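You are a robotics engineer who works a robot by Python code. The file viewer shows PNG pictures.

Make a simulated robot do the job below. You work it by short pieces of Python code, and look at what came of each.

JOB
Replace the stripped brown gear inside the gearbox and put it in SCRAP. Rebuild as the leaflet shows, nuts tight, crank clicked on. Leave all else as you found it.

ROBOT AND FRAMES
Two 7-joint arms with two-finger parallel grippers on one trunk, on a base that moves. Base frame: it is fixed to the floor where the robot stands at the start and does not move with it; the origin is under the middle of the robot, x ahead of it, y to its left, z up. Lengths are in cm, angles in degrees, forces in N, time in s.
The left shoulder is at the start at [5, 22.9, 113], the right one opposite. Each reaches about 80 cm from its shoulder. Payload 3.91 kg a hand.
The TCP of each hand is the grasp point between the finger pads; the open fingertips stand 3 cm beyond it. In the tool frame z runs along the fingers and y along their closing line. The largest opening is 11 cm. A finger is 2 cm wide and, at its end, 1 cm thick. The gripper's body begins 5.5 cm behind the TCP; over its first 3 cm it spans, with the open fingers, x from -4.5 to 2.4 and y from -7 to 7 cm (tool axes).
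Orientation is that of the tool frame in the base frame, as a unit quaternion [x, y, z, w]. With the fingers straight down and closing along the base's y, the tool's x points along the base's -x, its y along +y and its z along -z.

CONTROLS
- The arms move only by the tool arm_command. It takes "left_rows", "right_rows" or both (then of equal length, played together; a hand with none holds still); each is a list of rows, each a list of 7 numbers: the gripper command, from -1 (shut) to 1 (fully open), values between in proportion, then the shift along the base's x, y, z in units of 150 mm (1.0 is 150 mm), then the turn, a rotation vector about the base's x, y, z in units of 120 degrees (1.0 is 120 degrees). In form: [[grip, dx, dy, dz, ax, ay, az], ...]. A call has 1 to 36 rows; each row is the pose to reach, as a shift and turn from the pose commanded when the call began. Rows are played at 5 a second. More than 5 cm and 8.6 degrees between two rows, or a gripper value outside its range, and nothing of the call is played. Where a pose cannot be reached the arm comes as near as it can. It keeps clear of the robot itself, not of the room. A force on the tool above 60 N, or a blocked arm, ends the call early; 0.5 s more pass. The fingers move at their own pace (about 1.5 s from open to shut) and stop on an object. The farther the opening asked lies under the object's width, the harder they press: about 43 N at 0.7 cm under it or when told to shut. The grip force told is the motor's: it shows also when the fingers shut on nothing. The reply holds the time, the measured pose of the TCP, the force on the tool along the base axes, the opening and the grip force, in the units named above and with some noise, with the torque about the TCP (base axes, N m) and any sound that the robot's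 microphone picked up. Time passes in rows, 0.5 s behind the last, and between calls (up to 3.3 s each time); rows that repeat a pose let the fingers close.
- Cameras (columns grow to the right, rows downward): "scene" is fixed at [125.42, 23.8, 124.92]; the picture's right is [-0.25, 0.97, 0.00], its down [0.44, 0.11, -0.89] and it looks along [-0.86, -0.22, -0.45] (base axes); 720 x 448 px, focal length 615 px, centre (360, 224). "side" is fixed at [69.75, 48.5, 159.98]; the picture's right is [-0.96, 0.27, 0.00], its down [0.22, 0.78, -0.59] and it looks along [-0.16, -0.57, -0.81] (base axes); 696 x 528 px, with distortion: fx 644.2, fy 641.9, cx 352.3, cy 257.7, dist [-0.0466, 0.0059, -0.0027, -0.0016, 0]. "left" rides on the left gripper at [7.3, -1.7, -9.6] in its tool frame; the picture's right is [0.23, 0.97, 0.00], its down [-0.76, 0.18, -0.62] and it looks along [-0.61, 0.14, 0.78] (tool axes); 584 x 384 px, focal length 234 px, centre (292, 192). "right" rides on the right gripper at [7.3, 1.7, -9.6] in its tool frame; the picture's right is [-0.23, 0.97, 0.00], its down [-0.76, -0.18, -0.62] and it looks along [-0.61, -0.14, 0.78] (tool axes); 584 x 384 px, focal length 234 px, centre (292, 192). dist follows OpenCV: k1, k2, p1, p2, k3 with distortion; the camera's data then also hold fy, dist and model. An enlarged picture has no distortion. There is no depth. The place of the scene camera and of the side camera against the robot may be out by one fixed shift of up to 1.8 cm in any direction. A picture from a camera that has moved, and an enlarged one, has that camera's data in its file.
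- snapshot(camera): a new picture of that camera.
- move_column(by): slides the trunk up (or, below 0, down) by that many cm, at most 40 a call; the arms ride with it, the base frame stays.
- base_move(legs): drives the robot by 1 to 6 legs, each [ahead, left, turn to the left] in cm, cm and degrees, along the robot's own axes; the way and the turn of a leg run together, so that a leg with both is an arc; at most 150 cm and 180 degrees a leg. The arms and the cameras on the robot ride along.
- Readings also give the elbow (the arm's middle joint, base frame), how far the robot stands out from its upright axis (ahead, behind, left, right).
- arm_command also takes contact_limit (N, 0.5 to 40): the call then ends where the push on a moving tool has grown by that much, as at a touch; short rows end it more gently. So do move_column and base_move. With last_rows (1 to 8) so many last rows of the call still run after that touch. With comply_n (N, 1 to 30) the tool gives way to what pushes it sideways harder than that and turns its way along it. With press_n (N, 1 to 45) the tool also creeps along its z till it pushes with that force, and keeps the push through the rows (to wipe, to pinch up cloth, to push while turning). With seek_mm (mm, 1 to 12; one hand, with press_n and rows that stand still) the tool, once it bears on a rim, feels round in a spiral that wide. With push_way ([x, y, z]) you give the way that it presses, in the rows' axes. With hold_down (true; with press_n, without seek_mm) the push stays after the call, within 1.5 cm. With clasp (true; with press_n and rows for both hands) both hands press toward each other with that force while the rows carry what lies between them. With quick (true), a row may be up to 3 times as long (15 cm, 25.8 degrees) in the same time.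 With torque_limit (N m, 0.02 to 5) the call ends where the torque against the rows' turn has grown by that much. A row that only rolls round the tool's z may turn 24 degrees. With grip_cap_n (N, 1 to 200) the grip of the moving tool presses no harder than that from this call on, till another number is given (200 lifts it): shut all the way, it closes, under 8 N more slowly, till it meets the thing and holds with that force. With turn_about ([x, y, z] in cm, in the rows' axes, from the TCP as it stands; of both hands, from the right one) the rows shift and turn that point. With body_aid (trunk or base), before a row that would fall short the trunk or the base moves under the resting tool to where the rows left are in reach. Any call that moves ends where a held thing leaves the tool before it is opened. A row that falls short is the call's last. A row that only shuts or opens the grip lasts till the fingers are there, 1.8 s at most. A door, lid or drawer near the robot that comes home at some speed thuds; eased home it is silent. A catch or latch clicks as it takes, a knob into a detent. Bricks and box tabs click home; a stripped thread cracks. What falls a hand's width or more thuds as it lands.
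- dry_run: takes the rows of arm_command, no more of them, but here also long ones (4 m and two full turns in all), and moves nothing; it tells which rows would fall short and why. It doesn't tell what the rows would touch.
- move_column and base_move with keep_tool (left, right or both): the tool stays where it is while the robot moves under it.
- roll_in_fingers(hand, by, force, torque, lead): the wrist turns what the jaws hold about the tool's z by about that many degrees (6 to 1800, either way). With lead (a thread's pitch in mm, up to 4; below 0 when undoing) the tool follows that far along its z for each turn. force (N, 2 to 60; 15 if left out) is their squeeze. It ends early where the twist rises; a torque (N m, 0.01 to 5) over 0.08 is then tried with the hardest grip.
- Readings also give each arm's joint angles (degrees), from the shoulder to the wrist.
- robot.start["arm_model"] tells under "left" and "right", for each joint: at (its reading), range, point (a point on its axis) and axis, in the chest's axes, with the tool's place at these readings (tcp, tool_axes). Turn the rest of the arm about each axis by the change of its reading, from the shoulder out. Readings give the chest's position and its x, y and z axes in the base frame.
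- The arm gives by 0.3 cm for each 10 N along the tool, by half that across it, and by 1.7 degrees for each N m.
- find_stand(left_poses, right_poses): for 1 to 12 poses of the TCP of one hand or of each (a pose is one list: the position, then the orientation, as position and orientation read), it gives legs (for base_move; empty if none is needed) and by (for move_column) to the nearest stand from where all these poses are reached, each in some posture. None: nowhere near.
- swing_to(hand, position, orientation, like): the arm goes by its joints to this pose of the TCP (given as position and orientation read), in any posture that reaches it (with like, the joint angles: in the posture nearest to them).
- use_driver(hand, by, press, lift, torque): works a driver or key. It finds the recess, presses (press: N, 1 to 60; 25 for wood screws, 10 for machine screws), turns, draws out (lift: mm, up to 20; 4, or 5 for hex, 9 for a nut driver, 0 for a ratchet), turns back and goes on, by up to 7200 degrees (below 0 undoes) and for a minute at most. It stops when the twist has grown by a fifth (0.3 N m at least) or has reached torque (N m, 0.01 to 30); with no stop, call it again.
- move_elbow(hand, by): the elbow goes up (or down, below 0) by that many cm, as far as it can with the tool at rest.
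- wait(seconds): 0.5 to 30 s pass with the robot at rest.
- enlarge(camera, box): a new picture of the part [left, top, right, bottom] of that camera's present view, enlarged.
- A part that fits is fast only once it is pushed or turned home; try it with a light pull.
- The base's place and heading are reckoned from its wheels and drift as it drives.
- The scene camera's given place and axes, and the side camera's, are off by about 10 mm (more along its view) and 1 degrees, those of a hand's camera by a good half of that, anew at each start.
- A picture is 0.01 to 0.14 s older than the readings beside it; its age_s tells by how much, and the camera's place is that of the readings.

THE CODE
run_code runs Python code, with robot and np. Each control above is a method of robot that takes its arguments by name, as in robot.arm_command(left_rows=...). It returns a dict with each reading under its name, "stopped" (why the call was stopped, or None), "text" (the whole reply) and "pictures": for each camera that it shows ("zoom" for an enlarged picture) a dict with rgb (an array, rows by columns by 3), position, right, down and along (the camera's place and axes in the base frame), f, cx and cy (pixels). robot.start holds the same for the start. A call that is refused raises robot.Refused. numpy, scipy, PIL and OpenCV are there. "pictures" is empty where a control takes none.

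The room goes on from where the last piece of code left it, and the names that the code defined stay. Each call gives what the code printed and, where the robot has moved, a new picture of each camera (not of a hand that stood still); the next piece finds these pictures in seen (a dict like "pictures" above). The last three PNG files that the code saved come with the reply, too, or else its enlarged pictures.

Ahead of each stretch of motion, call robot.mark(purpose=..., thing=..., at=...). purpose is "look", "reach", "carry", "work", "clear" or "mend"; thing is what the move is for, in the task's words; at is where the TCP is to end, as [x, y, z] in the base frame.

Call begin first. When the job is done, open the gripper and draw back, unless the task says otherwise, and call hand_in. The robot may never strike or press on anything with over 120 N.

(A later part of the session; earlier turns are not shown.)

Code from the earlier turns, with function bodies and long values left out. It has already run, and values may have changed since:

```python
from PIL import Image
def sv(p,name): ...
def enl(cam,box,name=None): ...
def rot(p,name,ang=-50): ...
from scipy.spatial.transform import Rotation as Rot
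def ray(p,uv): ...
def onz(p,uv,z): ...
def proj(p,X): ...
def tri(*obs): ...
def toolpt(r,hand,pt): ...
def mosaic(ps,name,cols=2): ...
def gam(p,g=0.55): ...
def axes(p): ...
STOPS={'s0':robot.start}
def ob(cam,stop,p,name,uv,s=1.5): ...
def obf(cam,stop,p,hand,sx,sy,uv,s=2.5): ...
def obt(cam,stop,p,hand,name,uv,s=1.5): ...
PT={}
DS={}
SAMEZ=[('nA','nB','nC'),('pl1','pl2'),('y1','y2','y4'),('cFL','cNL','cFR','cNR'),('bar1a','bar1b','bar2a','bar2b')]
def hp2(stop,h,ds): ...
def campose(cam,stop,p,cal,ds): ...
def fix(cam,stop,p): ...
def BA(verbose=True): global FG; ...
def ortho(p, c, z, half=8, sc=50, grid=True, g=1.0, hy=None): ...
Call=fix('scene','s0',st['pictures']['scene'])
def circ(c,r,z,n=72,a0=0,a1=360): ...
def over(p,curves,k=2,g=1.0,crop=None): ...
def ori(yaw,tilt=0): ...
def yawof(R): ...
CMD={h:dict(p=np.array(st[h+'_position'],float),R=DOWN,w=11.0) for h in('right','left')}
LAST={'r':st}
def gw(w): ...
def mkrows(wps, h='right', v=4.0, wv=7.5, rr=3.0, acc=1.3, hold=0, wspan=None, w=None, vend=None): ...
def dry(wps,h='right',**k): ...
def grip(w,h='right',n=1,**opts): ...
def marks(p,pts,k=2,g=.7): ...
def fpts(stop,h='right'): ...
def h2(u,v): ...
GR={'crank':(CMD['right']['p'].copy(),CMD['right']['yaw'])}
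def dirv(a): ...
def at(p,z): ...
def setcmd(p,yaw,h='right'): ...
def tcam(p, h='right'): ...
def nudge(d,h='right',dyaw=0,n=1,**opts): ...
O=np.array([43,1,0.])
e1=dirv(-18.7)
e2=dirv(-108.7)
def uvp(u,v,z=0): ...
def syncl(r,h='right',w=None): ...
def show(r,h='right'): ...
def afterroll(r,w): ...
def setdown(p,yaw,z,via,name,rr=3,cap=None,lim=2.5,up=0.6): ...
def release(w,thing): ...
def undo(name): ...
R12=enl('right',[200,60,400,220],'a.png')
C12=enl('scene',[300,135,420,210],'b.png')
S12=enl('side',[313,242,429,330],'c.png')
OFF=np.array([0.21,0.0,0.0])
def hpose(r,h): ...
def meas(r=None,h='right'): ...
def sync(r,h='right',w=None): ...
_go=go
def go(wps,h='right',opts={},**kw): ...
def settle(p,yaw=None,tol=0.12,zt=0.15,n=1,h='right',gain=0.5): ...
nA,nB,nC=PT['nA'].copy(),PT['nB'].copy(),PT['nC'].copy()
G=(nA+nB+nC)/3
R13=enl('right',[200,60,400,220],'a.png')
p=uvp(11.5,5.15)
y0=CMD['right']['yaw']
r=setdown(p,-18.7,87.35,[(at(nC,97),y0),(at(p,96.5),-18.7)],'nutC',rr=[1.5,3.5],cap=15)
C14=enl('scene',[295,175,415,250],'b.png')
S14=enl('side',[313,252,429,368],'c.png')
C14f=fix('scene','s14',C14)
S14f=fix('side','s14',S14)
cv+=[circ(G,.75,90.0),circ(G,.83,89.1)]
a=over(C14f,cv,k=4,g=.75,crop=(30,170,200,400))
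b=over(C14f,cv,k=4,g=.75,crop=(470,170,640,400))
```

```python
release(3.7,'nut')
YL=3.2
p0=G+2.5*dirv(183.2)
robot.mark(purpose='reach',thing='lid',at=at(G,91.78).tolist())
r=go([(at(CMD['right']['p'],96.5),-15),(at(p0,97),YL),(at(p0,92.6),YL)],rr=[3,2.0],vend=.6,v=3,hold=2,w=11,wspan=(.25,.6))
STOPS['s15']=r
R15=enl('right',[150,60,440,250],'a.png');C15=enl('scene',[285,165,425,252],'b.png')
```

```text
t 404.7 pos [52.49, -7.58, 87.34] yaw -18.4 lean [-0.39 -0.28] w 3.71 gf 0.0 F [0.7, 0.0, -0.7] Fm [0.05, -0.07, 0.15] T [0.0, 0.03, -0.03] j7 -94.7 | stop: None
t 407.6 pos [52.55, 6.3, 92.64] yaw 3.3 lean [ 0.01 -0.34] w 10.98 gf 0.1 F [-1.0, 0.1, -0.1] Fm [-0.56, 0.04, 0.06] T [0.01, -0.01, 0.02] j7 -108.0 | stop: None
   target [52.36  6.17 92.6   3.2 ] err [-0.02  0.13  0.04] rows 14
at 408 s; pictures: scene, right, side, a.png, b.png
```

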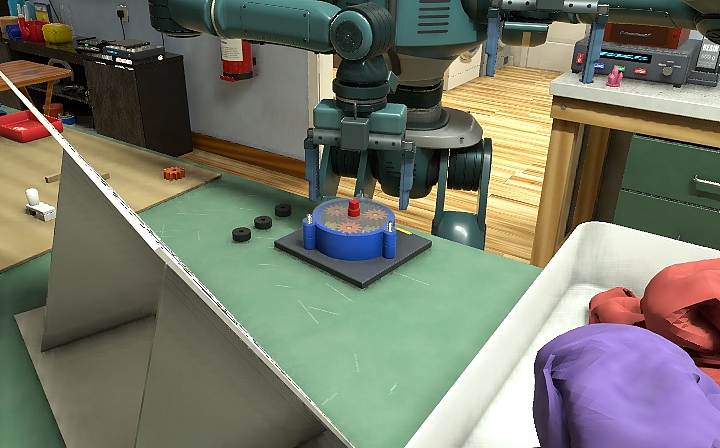

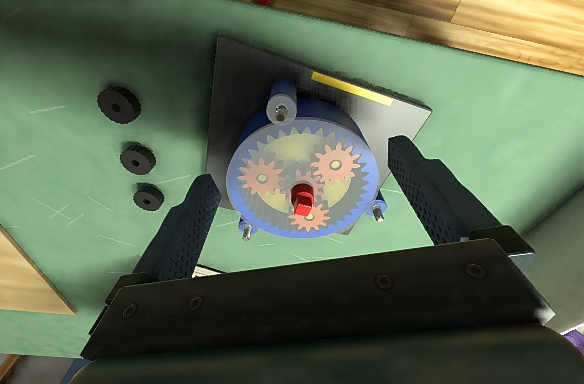

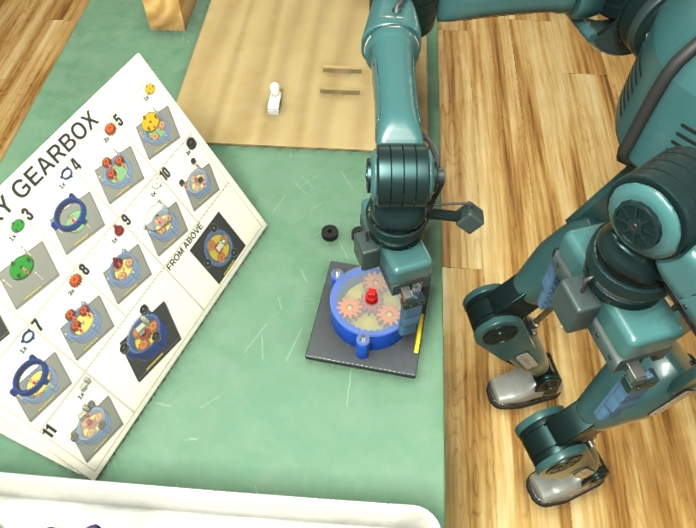

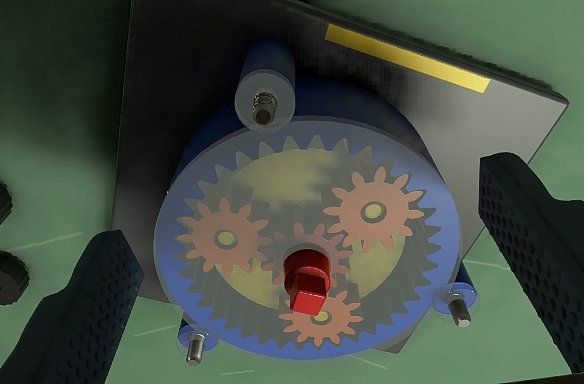

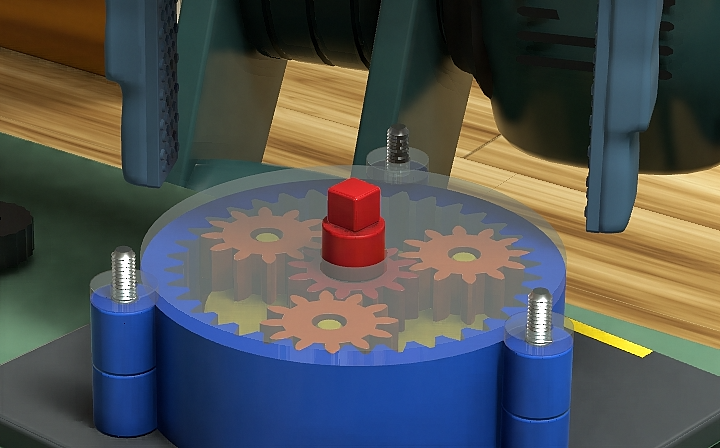

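```python
R15f=fix('right','s15',R15);C15f=fix('scene','s15',C15)
for n,u in (('pl2',(374,211)),('pl3',(225,238))): print(n,onz(R15f,u,PT[n][2])-PT[n])
for c,u in ((nA,(195,363)),(nB,(263,117)),(nC,(464,323))): print(onz(R15f,u,90.03)-c)
print([proj(C15f,X) for X in fpts('s15')])
a=marks(C15f,fpts('s15'),k=4); mosaic([a[4*120:4*260,4*100:4*220],a[4*120:4*260,4*550:4*670]],'a.png')
print(fpts('s15'))
```

```text
pl2 [-0.15 -0.02  0.  ]
pl3 [-0.19 -0.04  0.  ]
[-0.15  0.08 -0.34]
[-0.15 -0.04 -0.35]
[-0.15 -0.05 -0.35]
[array([159.79, 185.53]), array([585.55, 229.28]), array([178.04, 155.99]), array([595.42, 198.2 ])]
[array([53.63,  0.77, 89.69]), array([52.98, 11.9 , 89.62]), array([51.7 ,  0.66, 89.69]), array([51.06, 11.79, 89.62])]
at 408 s; pictures: a.png
```

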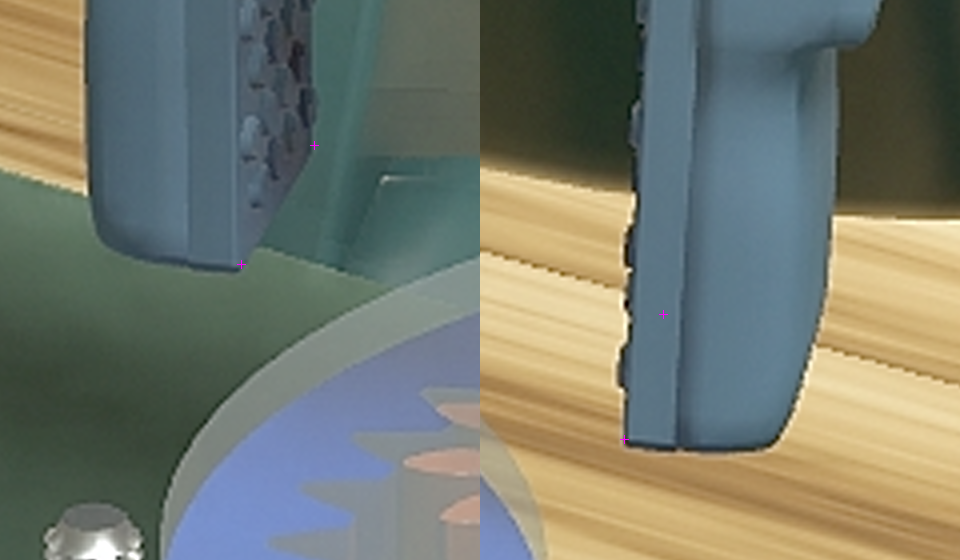

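```python
for n,u in (('nC',(273,113)),('pl2',(226,226)),('pl3',(309,309)),('pl1',(364,205)),('y1',(120,133)),('y2',(108,136))): ob('right','s12',R12,n,u,1.2)
obf('scene','s12',C12,'right',-1,-1,(477,235),1.5);obf('scene','s12',C12,'right',1,-1,(552,256),1.5);obf('side','s12',S12,'right',1,-1,(423,385),1.5);obf('side','s12',S12,'right',1,1,(229,360),1.5)
ob('right','s13',R13,'nC',(286,285),1.2)
for n,u in (('pl2',(374,211)),('pl3',(225,238)),('sA',(195,363)),('sB',(263,117)),('sC',(464,323)),('y1',(485,93)),('y2',(490,81)),('y4',(329,23))): ob('right','s15',R15,n,u,1.0)
for n,a,b in (('sA',(84.5,229.5),(195.5,79)),('sB',(405,87.5),(546,138.5)),('sC',(570,278.5),(312,374))): ob('scene','s14',C14,n,a,1);ob('side','s14',S14,n,b,1.2)
ob('side','s14',S14,'pl3',(368,135.5),1.2)
obf('scene','s15',C15,'right',-1,-1,(159.5,186.7),1);obf('scene','s15',C15,'right',1,-1,(178,157),1.2);obf('scene','s15',C15,'right',-1,1,(585.7,231),1)
SAMEZ.append(('sA','sB','sC'))
def BA2(n=4,verbose=True):
    global OFF
    for i in range(n):
        BA(verbose and i==n-1)
        late=[DS[s][:3] for s in DS if STOPS[s[0]]['time_s']>281]
        m=np.mean(late,0); m[2]=0
        if i<n-1:
            OFF=OFF-1.5*m
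            for s in DS:
                if STOPS[s[0]]['time_s']>281: DS[s][:3]-=m
    print('OFF',OFF); 
    for s in DS: print(s,DS[s])
BA2()
```

```text
scene [ 0.55  0.62  0.83  0.08  0.67 -0.79] +- [0.14 0.17 0.13 0.11 0.09 0.06]
side [ 0.07  0.47  0.64 -0.05  0.3  -0.4 ] +- [0.14 0.14 0.13 0.09 0.09 0.08]
right [-0.39 -0.58 -0.26  0.12  0.04 -0.29] +- [0.03 0.05 0.06 0.11 0.09 0.09]
left [ 0.34  0.2   1.3  -0.14  0.6  -0.44] +- [0.05 0.06 0.07 0.18 0.13 0.16]
FG [0.96 0.08 2.99] cost 38.3 133
bar1a [ 43.82 -37.91  85.53] [0.06 0.11 0.12]
bar1b [ 50.42 -40.16  85.53] [0.06 0.12 0.12]
bar2a [ 41.89 -43.56  85.53] [0.07 0.12 0.12]
bar2b [ 48.48 -45.82  85.53] [0.07 0.13 0.12]
bcorner [ 36.95 -21.24  84.42] [0.07 0.08 0.11]
cFL [64.6  10.   85.05] [0.09 0.07 0.09]
cFR [57.75 -3.75 85.05] [0.09 0.08 0.09]
cNL [51.97 16.34 85.05] [0.06 0.05 0.08]
cNR [44.99  2.62 85.05] [0.09 0.1  0.09]
nA [58.13  1.27 90.37] [0.02 0.03 0.07]
nB [48.86  5.97 90.37] [0.04 0.03 0.07]
nC [57.55 11.67 90.37] [0.02 0.02 0.07]
pl1 [57.84  6.45 88.53] [0.02 0.02 0.07]
pl2 [53.19  8.82 88.54] [0.02 0.02 0.07]
pl3 [53.47  3.6  88.54] [0.02 0.02 0.07]
sA [58.14  1.28 90.  ] [0.03 0.03 0.07]
sB [48.85  5.96 90.  ] [0.03 0.02 0.07]
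sC [57.54 11.65 90.  ] [0.03 0.02 0.07]
spare [ 40.31 -28.23  85.68] [0.06 0.07 0.09]
y1 [51.07 13.26 85.2 ] [0.03 0.03 0.07]
y2 [50.63 13.46 85.2 ] [0.03 0.03 0.07]
y4 [47.91  8.11 85.21] [0.03 0.03 0.07]
  big scene s0 ('right', -1, -1) [-5.36  0.86]
OFF [ 0.15 -0.01  0.  ]
('s0', 'left') [-0.01 -0.    0.01  0.    0.    0.  ]
('s0', 'right') [-0.02  0.01 -0.    0.01  0.03  0.05]
('s1', 'right') [ 0.03 -0.01 -0.01 -0.03 -0.05 -0.01]
('s2', 'right') [ 0.05  0.02 -0.03  0.01 -0.02 -0.  ]
('s3', 'right') [ 0.  0. -0.  0. -0.  0.]
('s4', 'right') [-0.03  0.03  0.01  0.01  0.02  0.  ]
('s11', 'right') [ 0.01 -0.03  0.   -0.04 -0.03  0.  ]
('s9', 'right') [-0.04 -0.04  0.02 -0.01  0.01 -0.  ]
('s12', 'right') [-0.04 -0.01  0.01  0.01  0.05 -0.02]
('s13', 'right') [ 0.01  0.   -0.01  0.   -0.    0.  ]
('s15', 'right') [ 0.03  0.    0.01 -0.02 -0.01 -0.01]
at 408 s; pictures: none, as the robot has not moved
```

```python
nA,nB,nC=[(PT['n'+k]+PT['s'+k])/2 for k in 'ABC']; G=(nA+nB+nC)/3; print(G)
CMD['right']['p']+=[0.06,0.04,0]
r=go([(at(G+2.3*dirv(183.2),91.76),YL),(at(G,91.76),YL)],rr=.4,v=.5,acc=.4,vend=.3,hold=1,opts=dict(contact_limit=5))
STOPS['s16']=r
R16=enl('right',[150,60,440,250],'a.png');C16=enl('scene',[285,165,425,252]);C16f=fix('scene','s16',C16)
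Image.fromarray(over(C16f,[circ(G,5.4,88.68,360),circ(G,5.4,89.08,360)],k=2,g=.8)).save('b.png'); print(fpts('s16'))
```

```text
[54.84  6.3  90.19]
t 409.4 pos [55.04, 6.42, 91.8] yaw 3.2 lean [ 0.01 -0.34] w 10.98 gf 0.1 F [0.3, -0.6, -0.3] Fm None T [0.01, 0.03, 0.02] j7 -112.9 | stop: None
   target [54.84  6.3  91.76  3.2 ] err [0.05 0.13 0.04] rows 8
[array([56.16,  0.9 , 88.85]), array([55.54, 12.03, 88.78]), array([54.24,  0.79, 88.85]), array([53.62, 11.92, 88.78])]
at 409 s; pictures: scene, right, side, a.png, b.png
```

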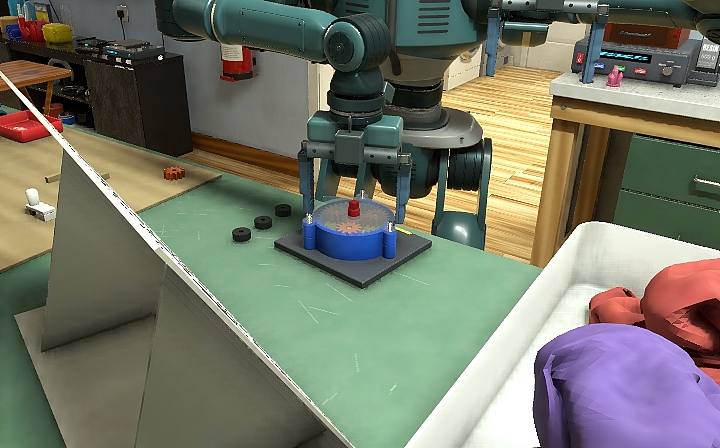

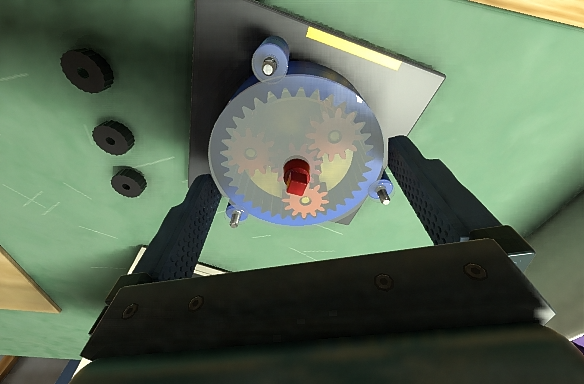

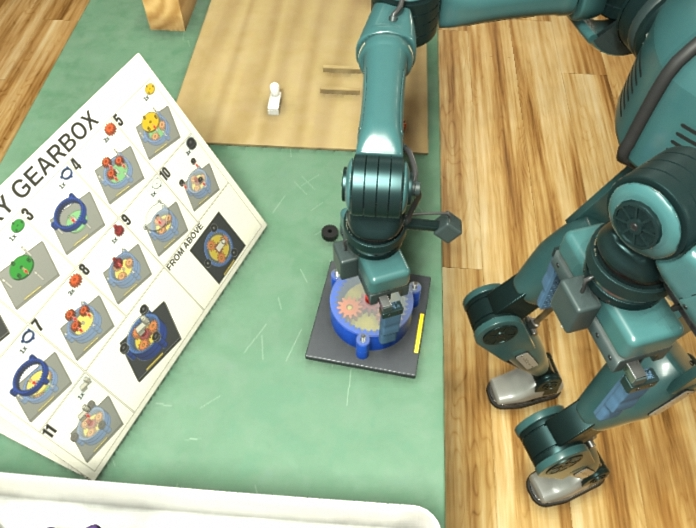

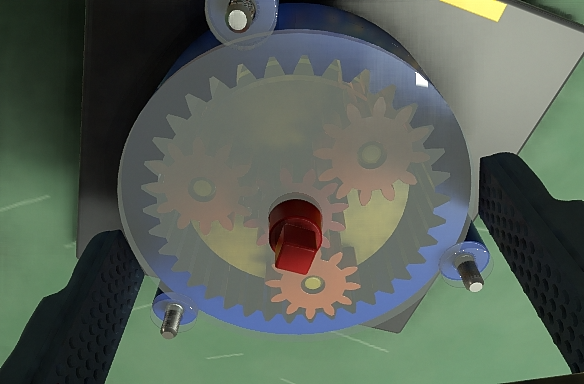

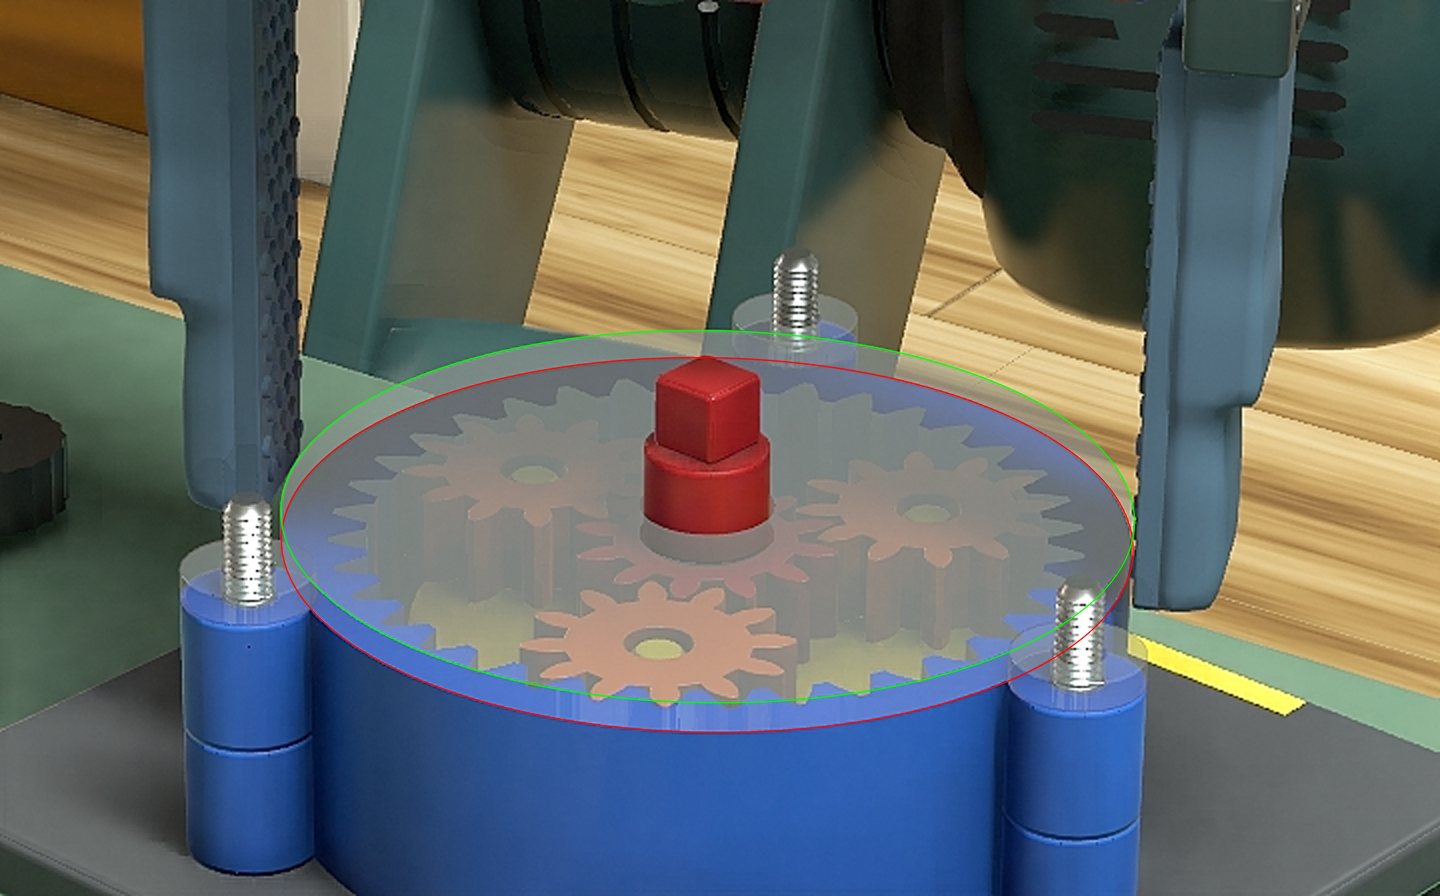

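```python
CMD['right']['w']=10.0
r=nudge([-0.02,-0.06,-0.02],n=3,grip_cap_n=22)
GR['lid']=(meas(),YL); print(meas())
r=robot.snapshot(camera='scene')
```

```text
t 410.4 pos [54.9, 6.24, 91.71] yaw 3.2 lean [ 0.12 -0.34] w 10.71 gf 21.6 F [1.2, 0.2, 0.2] Fm None T [0.05, -0.02, -0.02] j7 -112.7 | stop: None
[54.75  6.25 91.71]
at 410 s; pictures: scene, side
```

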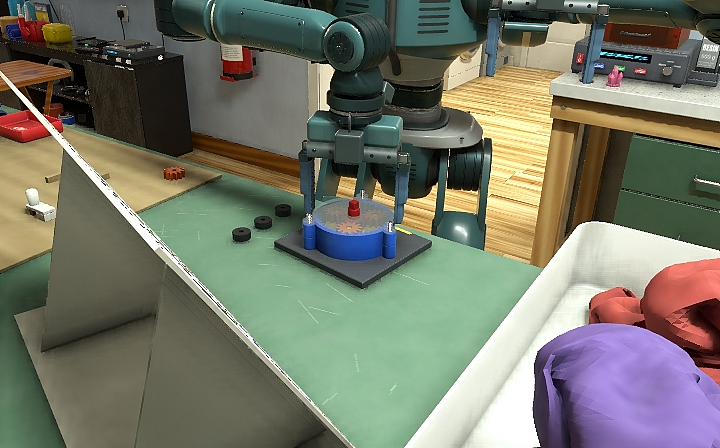

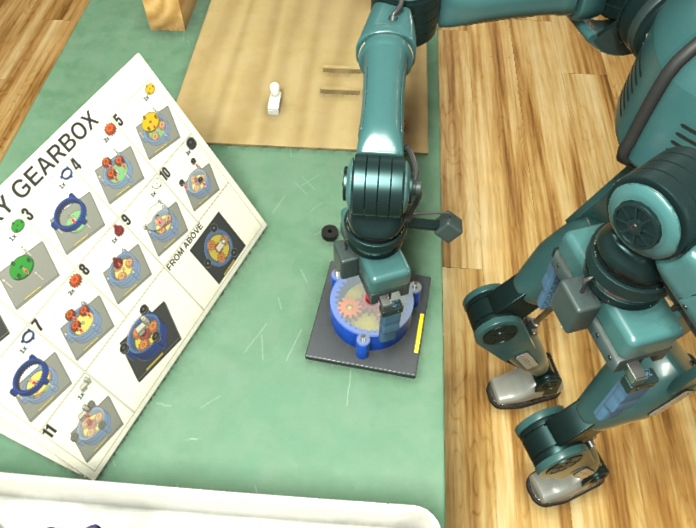

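```python
CMD['right']['p']=np.array([54.8,6.28,91.74])
robot.mark(purpose='carry',thing='lid',at=uvp(7.5,16,87.1).tolist())
r=go([(at(CMD['right']['p'],94.8),YL)],v=.5,acc=.2,vend=.5,opts=dict(contact_limit=6))
STOPS['s17']=r
C17=enl('scene',[285,155,425,242],'b.png');R17=enl('right',[150,40,440,230],'a.png')
```

```text
t 412.2 pos [54.9, 6.07, 94.92] yaw 3.3 lean [ 0.01 -0.34] w 10.71 gf 20.7 F [0.5, -1.1, -0.7] Fm None T [0.01, 0.01, 0.02] j7 -112.8 | stop: None
   target [54.8   6.28 94.8   3.2 ] err [-0.05 -0.2   0.12] rows 7
at 412 s; pictures: scene, right, side, b.png, a.png
```

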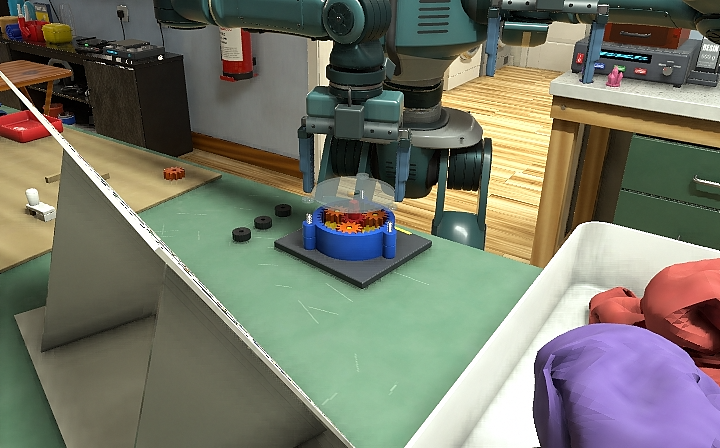

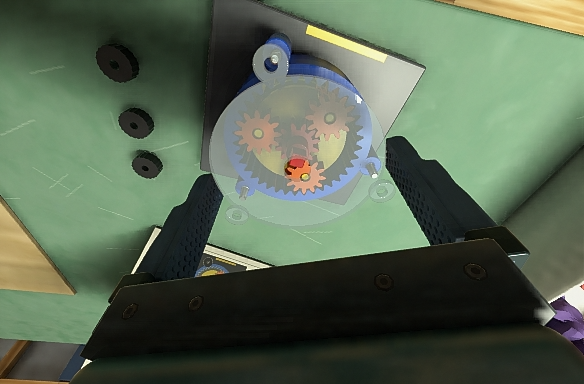

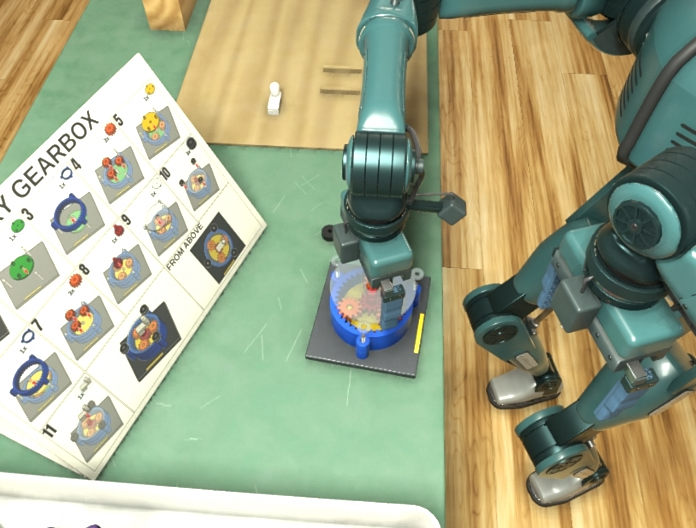

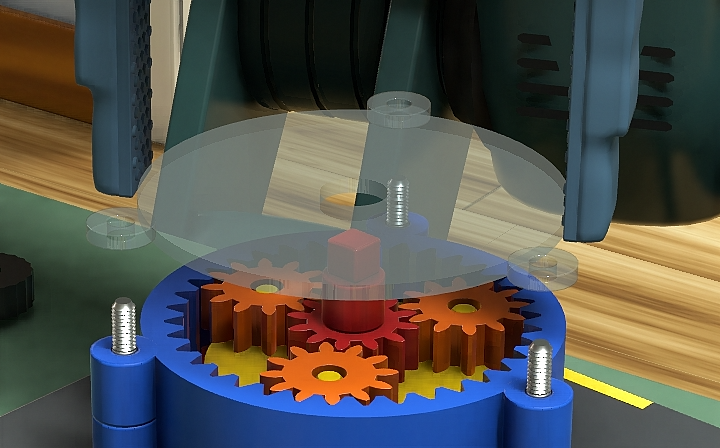

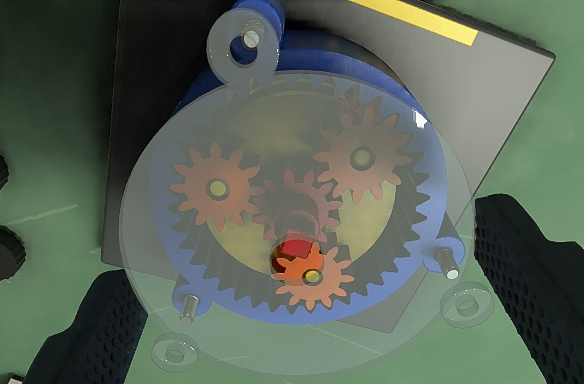

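```python
print('leaflet base',[ (np.round((onz(Call,u,84.1)-O)@e1,1),np.round((onz(Call,u,84.1)-O)@e2,1)) for u in((14,316),(47,306))])
p=uvp(7.8,15.2)
dry([(at(G,96),YL),(at(p,94.5),-18.7),(at(p,87.7),-18.7)])
r=setdown(p,-18.7,87.1,[(at(G+[-1,-3,0],95.8),YL),(at(p,93.5),-18.7)],'lid',rr=[1.2,3])
STOPS['s18']=r
R18=enl('right',[150,40,440,230],'a.png');C18=enl('scene',[150,150,310,250],'b.png')
```

```text
leaflet base [(np.float64(43.7), np.float64(13.5)), (np.float64(40.5), np.float64(12.3))]
10 every row is in reach
t 414.7 pos [45.69, -15.86, 87.62] yaw -18.4 lean [-0.26 -0.19] w 10.71 gf 20.8 F [0.0, -0.3, -1.1] Fm None T [0.0, -0.03, 0.0] j7 -94.6 | stop: None
   target [ 45.51 -15.9   87.7  -18.7 ] err [ 0.03  0.05 -0.08] rows 10
t 416.2 pos [45.54, -15.89, 87.09] yaw -18.4 lean [-0.15 -0.21] w 10.71 gf 20.9 F [0.1, -0.2, 0.5] Fm None T [-0.05, 0.01, 0.06] j7 -94.6 | stop: stopped in row 5 (right hand): the force on the tool changed by as much as was asked; the commanded pose now lies on the row's line, as far along as the tool got
   target [ 45.52 -15.88  86.6  -18.7 ] err [-0.13  0.    0.49] rows 5
at 416 s; pictures: scene, right, side, a.png, b.png
```

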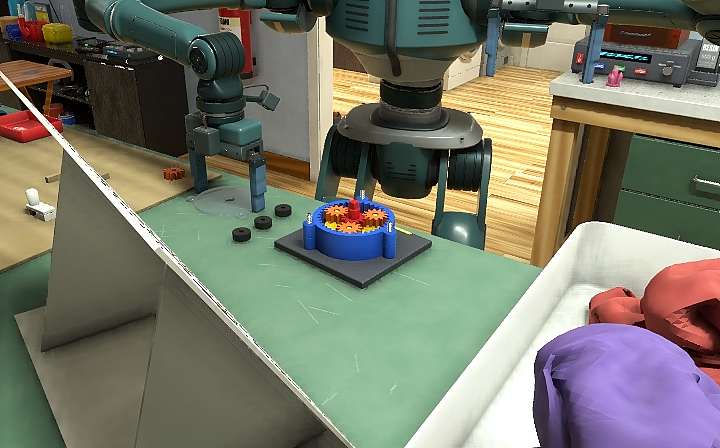

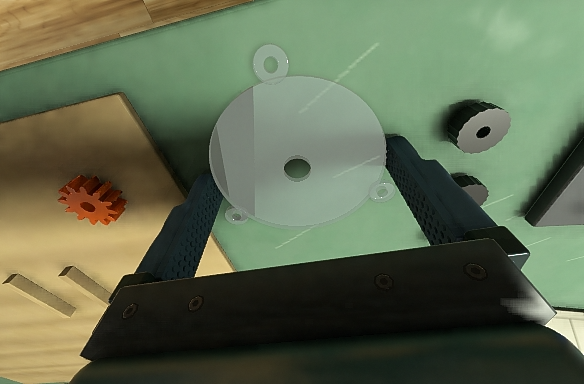

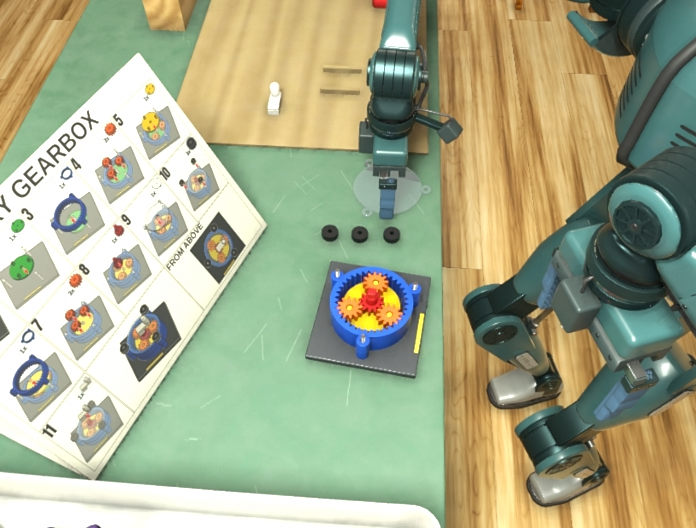

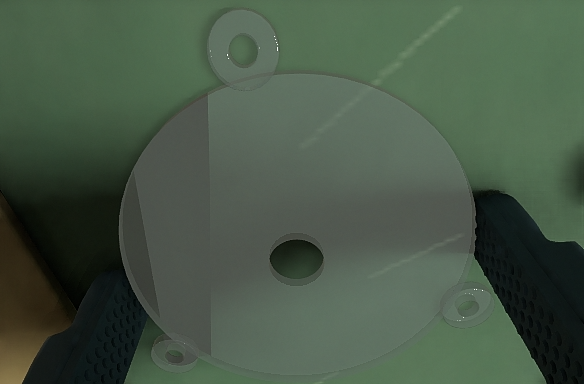

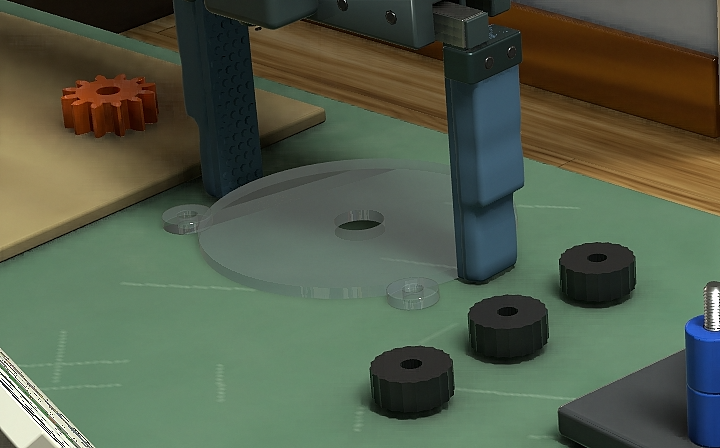

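```python
from scipy.optimize import minimize
from scipy.ndimage import map_coordinates,gaussian_filter
TR=np.array([1.19,1.3,1.42,1.52,1.62,1.70]);TW=np.array([.165,.175,.17,.145,.10,.05])
def gearline(c,z,ph,N=12):
    pts=[]
    for k in range(N):
        a=np.radians(ph+360/N*k)
        for r,w in list(zip(TR,-TW))+list(zip(TR,TW))[::-1]: pts.append([c[0]+r*np.cos(a+w/r),c[1]+r*np.sin(a+w/r),z])
    return np.array(pts+[pts[0]])
def samp(p,X,img=None):
    uv=proj(p,X); im=p['rgb'].astype(float) if img is None else img
    if im.ndim==2: return map_coordinates(im,[uv[...,1],uv[...,0]],order=1,mode='nearest')
    return np.stack([map_coordinates(im[...,k],[uv[...,1],uv[...,0]],order=1,mode='nearest') for k in range(3)],-1)
def fitgear(p,c,z,hole=True,rs=0.95,tol=22,valid=None,ph0=None):
    col=np.median(samp(p,circ(c,rs,z,48)),0)
    sim=np.exp(-np.sum((p['rgb'].astype(float)-col)**2,-1)/(2*tol**2)); sim=gaussian_filter(sim,1.0)
    base=gearline((0,0),0,0)[:,:2]
    seg=np.concatenate([np.linspace(a,b,3,endpoint=False) for a,b in zip(base[:-1],base[1:])])
    t=np.roll(seg,-1,0)-np.roll(seg,1,0);t/=np.linalg.norm(t,axis=1)[:,None];nn=np.stack([t[:,1],-t[:,0]],1)
    I=seg-.05*nn;Ou=seg+.05*nn
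    if hole:
        h=circ((0,0),1,0,60)[:,:2]; I=np.vstack([I,h*.48]);Ou=np.vstack([Ou,h*.38])
    def sc(x):
        a=np.radians(x[2]*30);R=np.array([[np.cos(a),-np.sin(a)],[np.sin(a),np.cos(a)]])
        f=lambda Q:samp(p,np.c_[Q@R.T+x[:2],np.full(len(Q),z)],sim)
        return -(f(I)-f(Ou)).mean()
    best=min(((sc(np.array([c[0]+dx,c[1]+dy,ph/30])),[c[0]+dx,c[1]+dy,ph/30]) for dx in np.arange(-.24,.25,.08) for dy in np.arange(-.24,.25,.08) for ph in np.arange(0,30,2.5)),key=lambda q:q[0])
    x0=np.array(best[1]); s=minimize(sc,x0,method='Nelder-Mead',options=dict(initial_simplex=np.vstack([x0,x0+np.eye(3)*.04]),xatol=1e-3,fatol=1e-5))
    return np.array([s.x[0],s.x[1],z]),(s.x[2]*30)%30,round(-s.fun,2)
def ringphase(p,c,z,tol=22):
    col=np.median(samp(p,circ(c,5.1,z,90)),0)
    a=np.arange(0,360,.25); out=[]
    for r in(4.45,4.55,4.65):
        s=np.exp(-np.sum((samp(p,circ(c,r,z,1440)[:-1])-col)**2,-1)/(2*tol**2))
        F=np.sum(s*np.exp(1j*36*np.radians(a))); out.append((np.degrees(np.angle(-F))/36)%10)
    return np.array(out)   # angle of a tooth GAP, mod 10
S18=enl('side',[313,252,429,368]);S18f=fix('side','s18',S18)
cv=[];UP={}
for n in('pl1','pl2','pl3'):
    c,ph,s=fitgear(S18f,PT[n],88.5); d=c-G; UP[n]=(c,ph); print(n,c,ph,s,'orbit',np.hypot(*d[:2]),np.degrees(np.arctan2(d[1],d[0]))); cv.append(gearline(c,88.5,ph))
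c,ph,s=fitgear(S18f,G,88.5,hole=False,rs=1.05); UP['sun']=(c,ph);print('sun',c,ph,s);cv.append(gearline(c,88.5,ph))
print('ring gap',ringphase(S18f,G,88.68))
Image.fromarray(over(S18f,cv,k=3,crop=(150,50,590,420))).save('a.png')
```

```text
pl1 [57.81  6.4  88.5 ] 18.228996884213462 0.69 orbit 2.9715680837324694 2.0281064159565387
pl2 [53.18  8.73 88.5 ] 18.24193541118523 0.71 orbit 2.9503354692360677 124.39417947266425
pl3 [53.48  3.56 88.5 ] 18.35439551361166 0.59 orbit 3.0649138198231283 -116.50795744681184
sun [54.83  6.21 88.5 ] 3.3210826688792103 0.53
ring gap [8.3 8.3 8.3]
at 416 s; pictures: a.png
```

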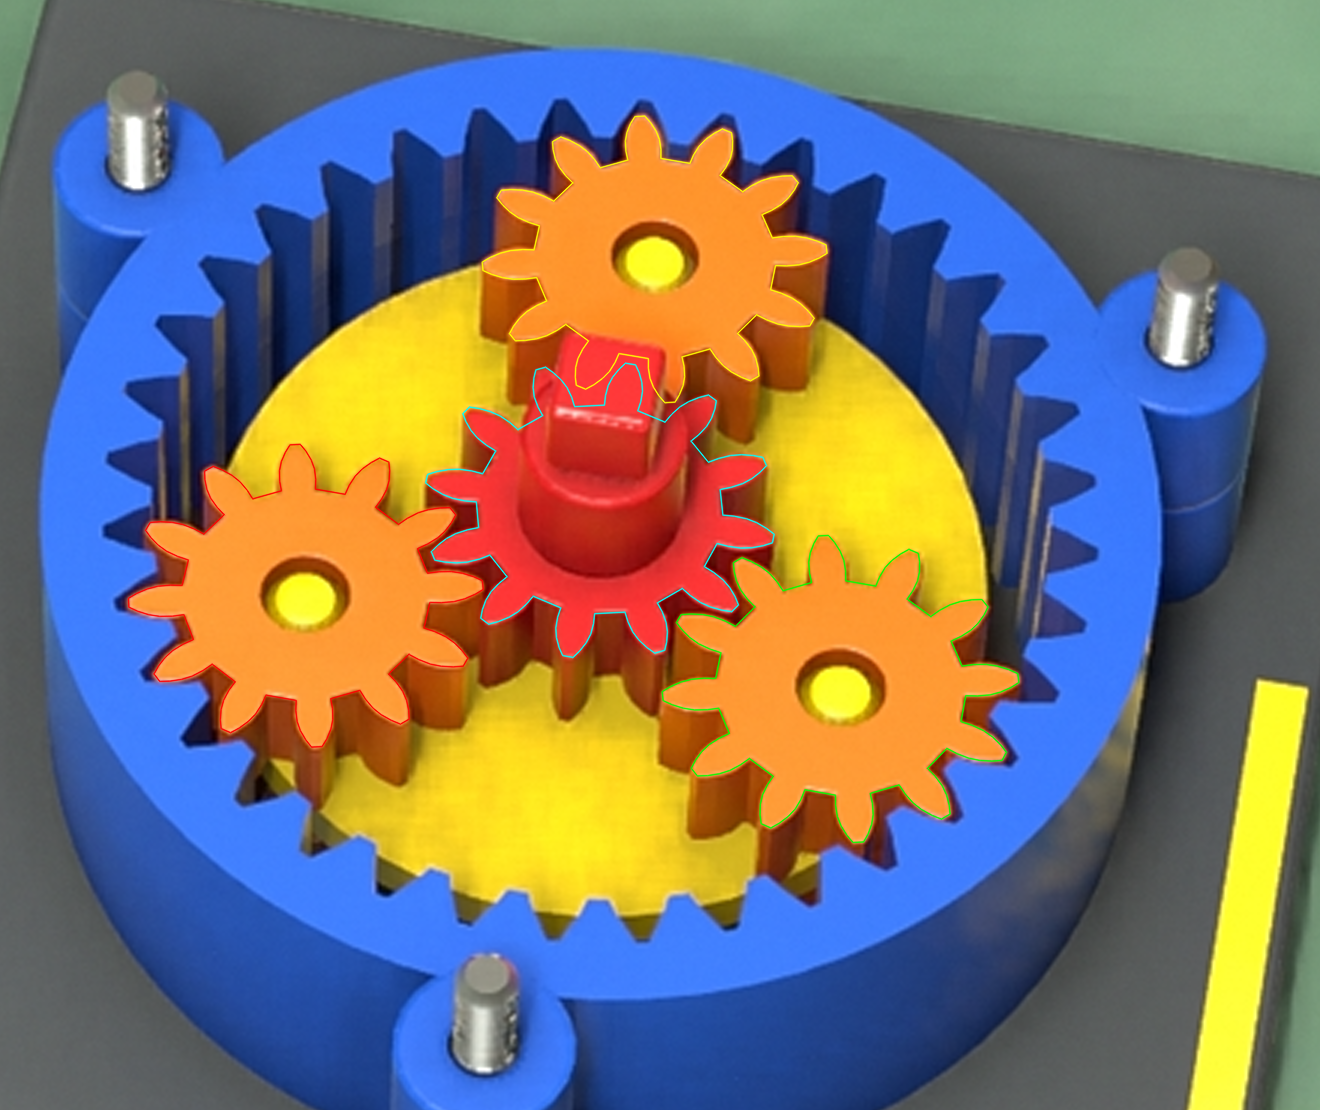

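```python
release(11,'lid')
robot.mark(purpose='reach',thing='upper ring gear',at=at(G,90.5).tolist())
p0=G+2.6*dirv(183.2)
r=go([(at(CMD['right']['p'],96),-18.7),(at(p0,96.5),YL),(at(p0,92.2),YL)],rr=[3,2.0],vend=.7,acc=.9,hold=1)
STOPS['s19']=r
R19=enl('right',[150,60,440,250],'a.png');C19=enl('scene',[150,150,310,250],'b.png')
```

```text
t 416.8 pos [45.54, -15.88, 87.09] yaw -18.6 lean [-0.3  -0.42] w 11.0 gf 0.0 F [0.2, 0.3, 0.6] Fm [0.11, 0.37, 0.2] T [-0.03, -0.01, 0.01] j7 -94.6 | stop: None
t 419.7 pos [52.5, 6.23, 92.1] yaw 3.3 lean [ 0.02 -0.57] w 11.0 gf 0.1 F [-0.5, 0.6, 0.1] Fm None T [0.03, -0.01, -0.02] j7 -107.8 | stop: None
   target [52.25  6.15 92.2   3.2 ] err [ 0.1   0.09 -0.1 ] rows 14
at 420 s; pictures: scene, right, side, a.png, b.png
```

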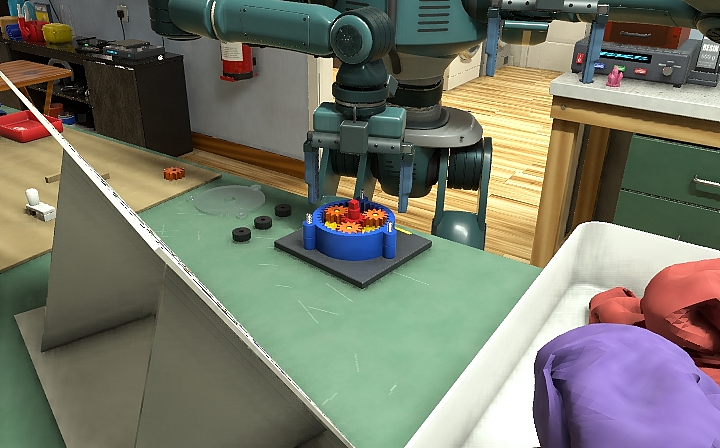

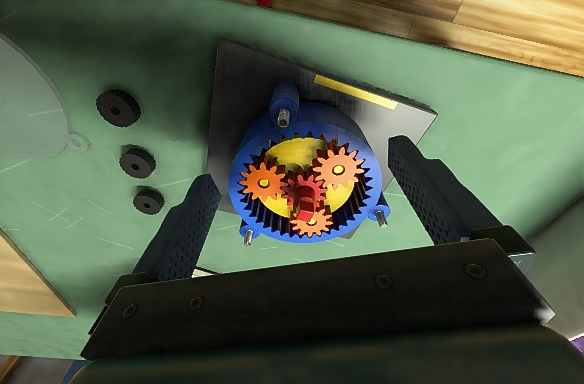

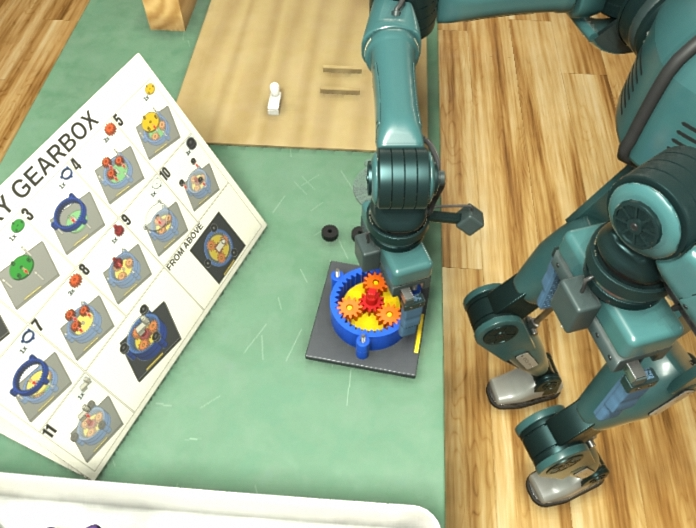

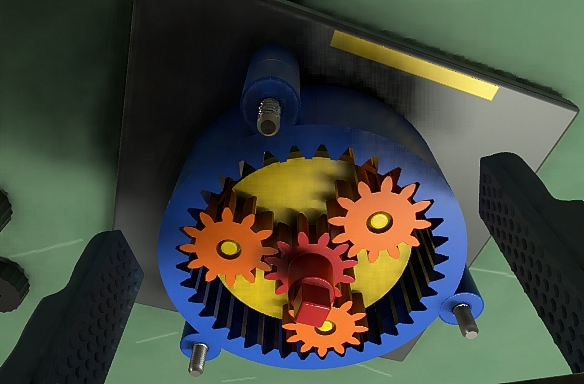

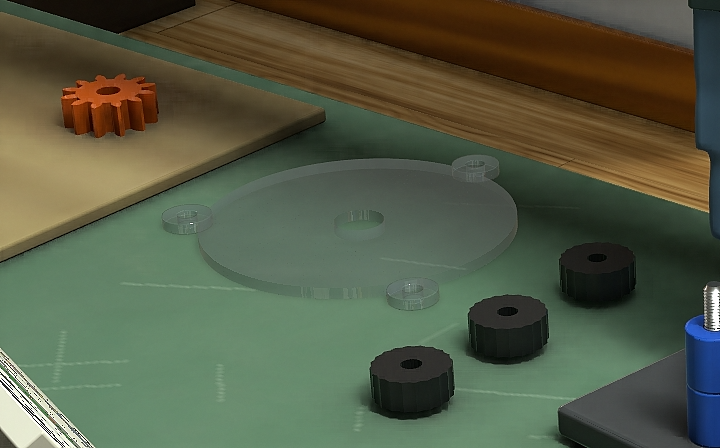

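```python
r=go([(at(G+2.4*dirv(183.2)+[0,-.05,0],90.45),YL),(at(G+[-.03,-.06,0],90.45),YL)],rr=.6,v=.5,acc=.4,vend=.3,opts=dict(contact_limit=5))
assert not r['stopped']
r=grip(10.0,grip_cap_n=22)
GR['ring']=(meas(),YL); print(meas())
STOPS['s20']=r;R20=enl('right',[150,40,440,230],'a.png')
```

```text
t 422.0 pos [54.87, 6.15, 90.48] yaw 3.2 lean [ 0.02 -0.57] w 11.0 gf 0.1 F [-0.3, -0.3, 1.2] Fm None T [0.02, 0.0, 0.0] j7 -112.9 | stop: None
   target [54.81  6.24 90.45  3.2 ] err [-0.09 -0.08  0.03] rows 9
t 422.6 pos [55.01, 6.25, 90.42] yaw 3.3 lean [ 0.01 -0.46] w 10.73 gf 19.1 F [-0.2, 0.8, 0.0] Fm [-0.3, 1.06, 0.17] T [0.02, -0.03, 0.05] j7 -112.9 | stop: None
[54.86  6.26 90.42]
at 423 s; pictures: scene, right, side, a.png
```

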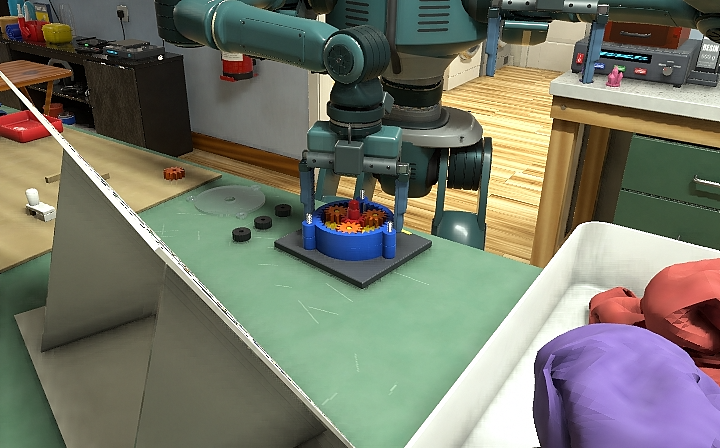

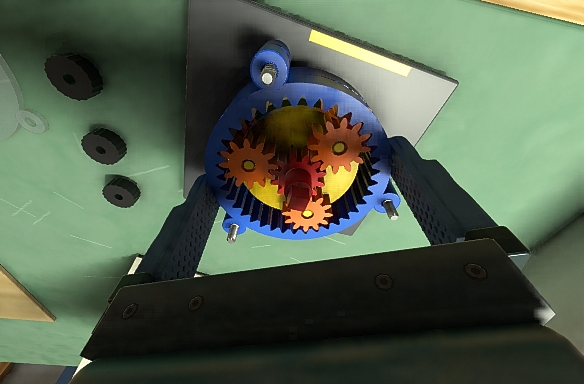

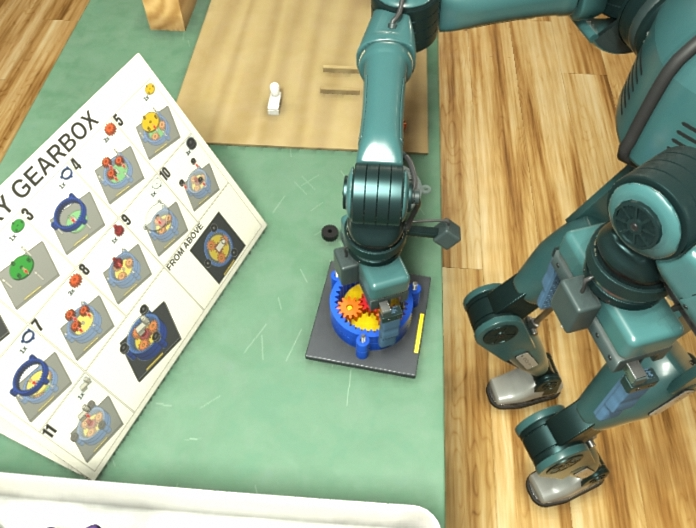

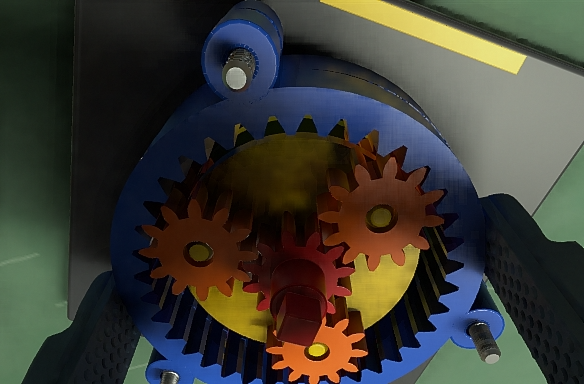

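```python
robot.mark(purpose='carry',thing='upper ring gear',at=uvp(21.8,15.3,87.6).tolist())
c=CMD['right']['p'].copy()
r=go([(at(c+[0.02,0.06,0],94.3),YL)],v=.5,acc=.25,vend=.5,opts=dict(contact_limit=8))
STOPS['s21']=r
C21=enl('scene',[285,155,425,242],'b.png')
```

```text
t 424.8 pos [54.92, 6.34, 94.15] yaw 3.3 lean [ 0.13 -0.45] w 10.72 gf 19.1 F [0.3, -0.3, -0.6] Fm None T [0.01, 0.0, 0.0] j7 -112.7 | stop: None
   target [54.8   6.27 94.3   3.2 ] err [-0.03  0.08 -0.15] rows 9
at 425 s; pictures: scene, right, side, b.png
```

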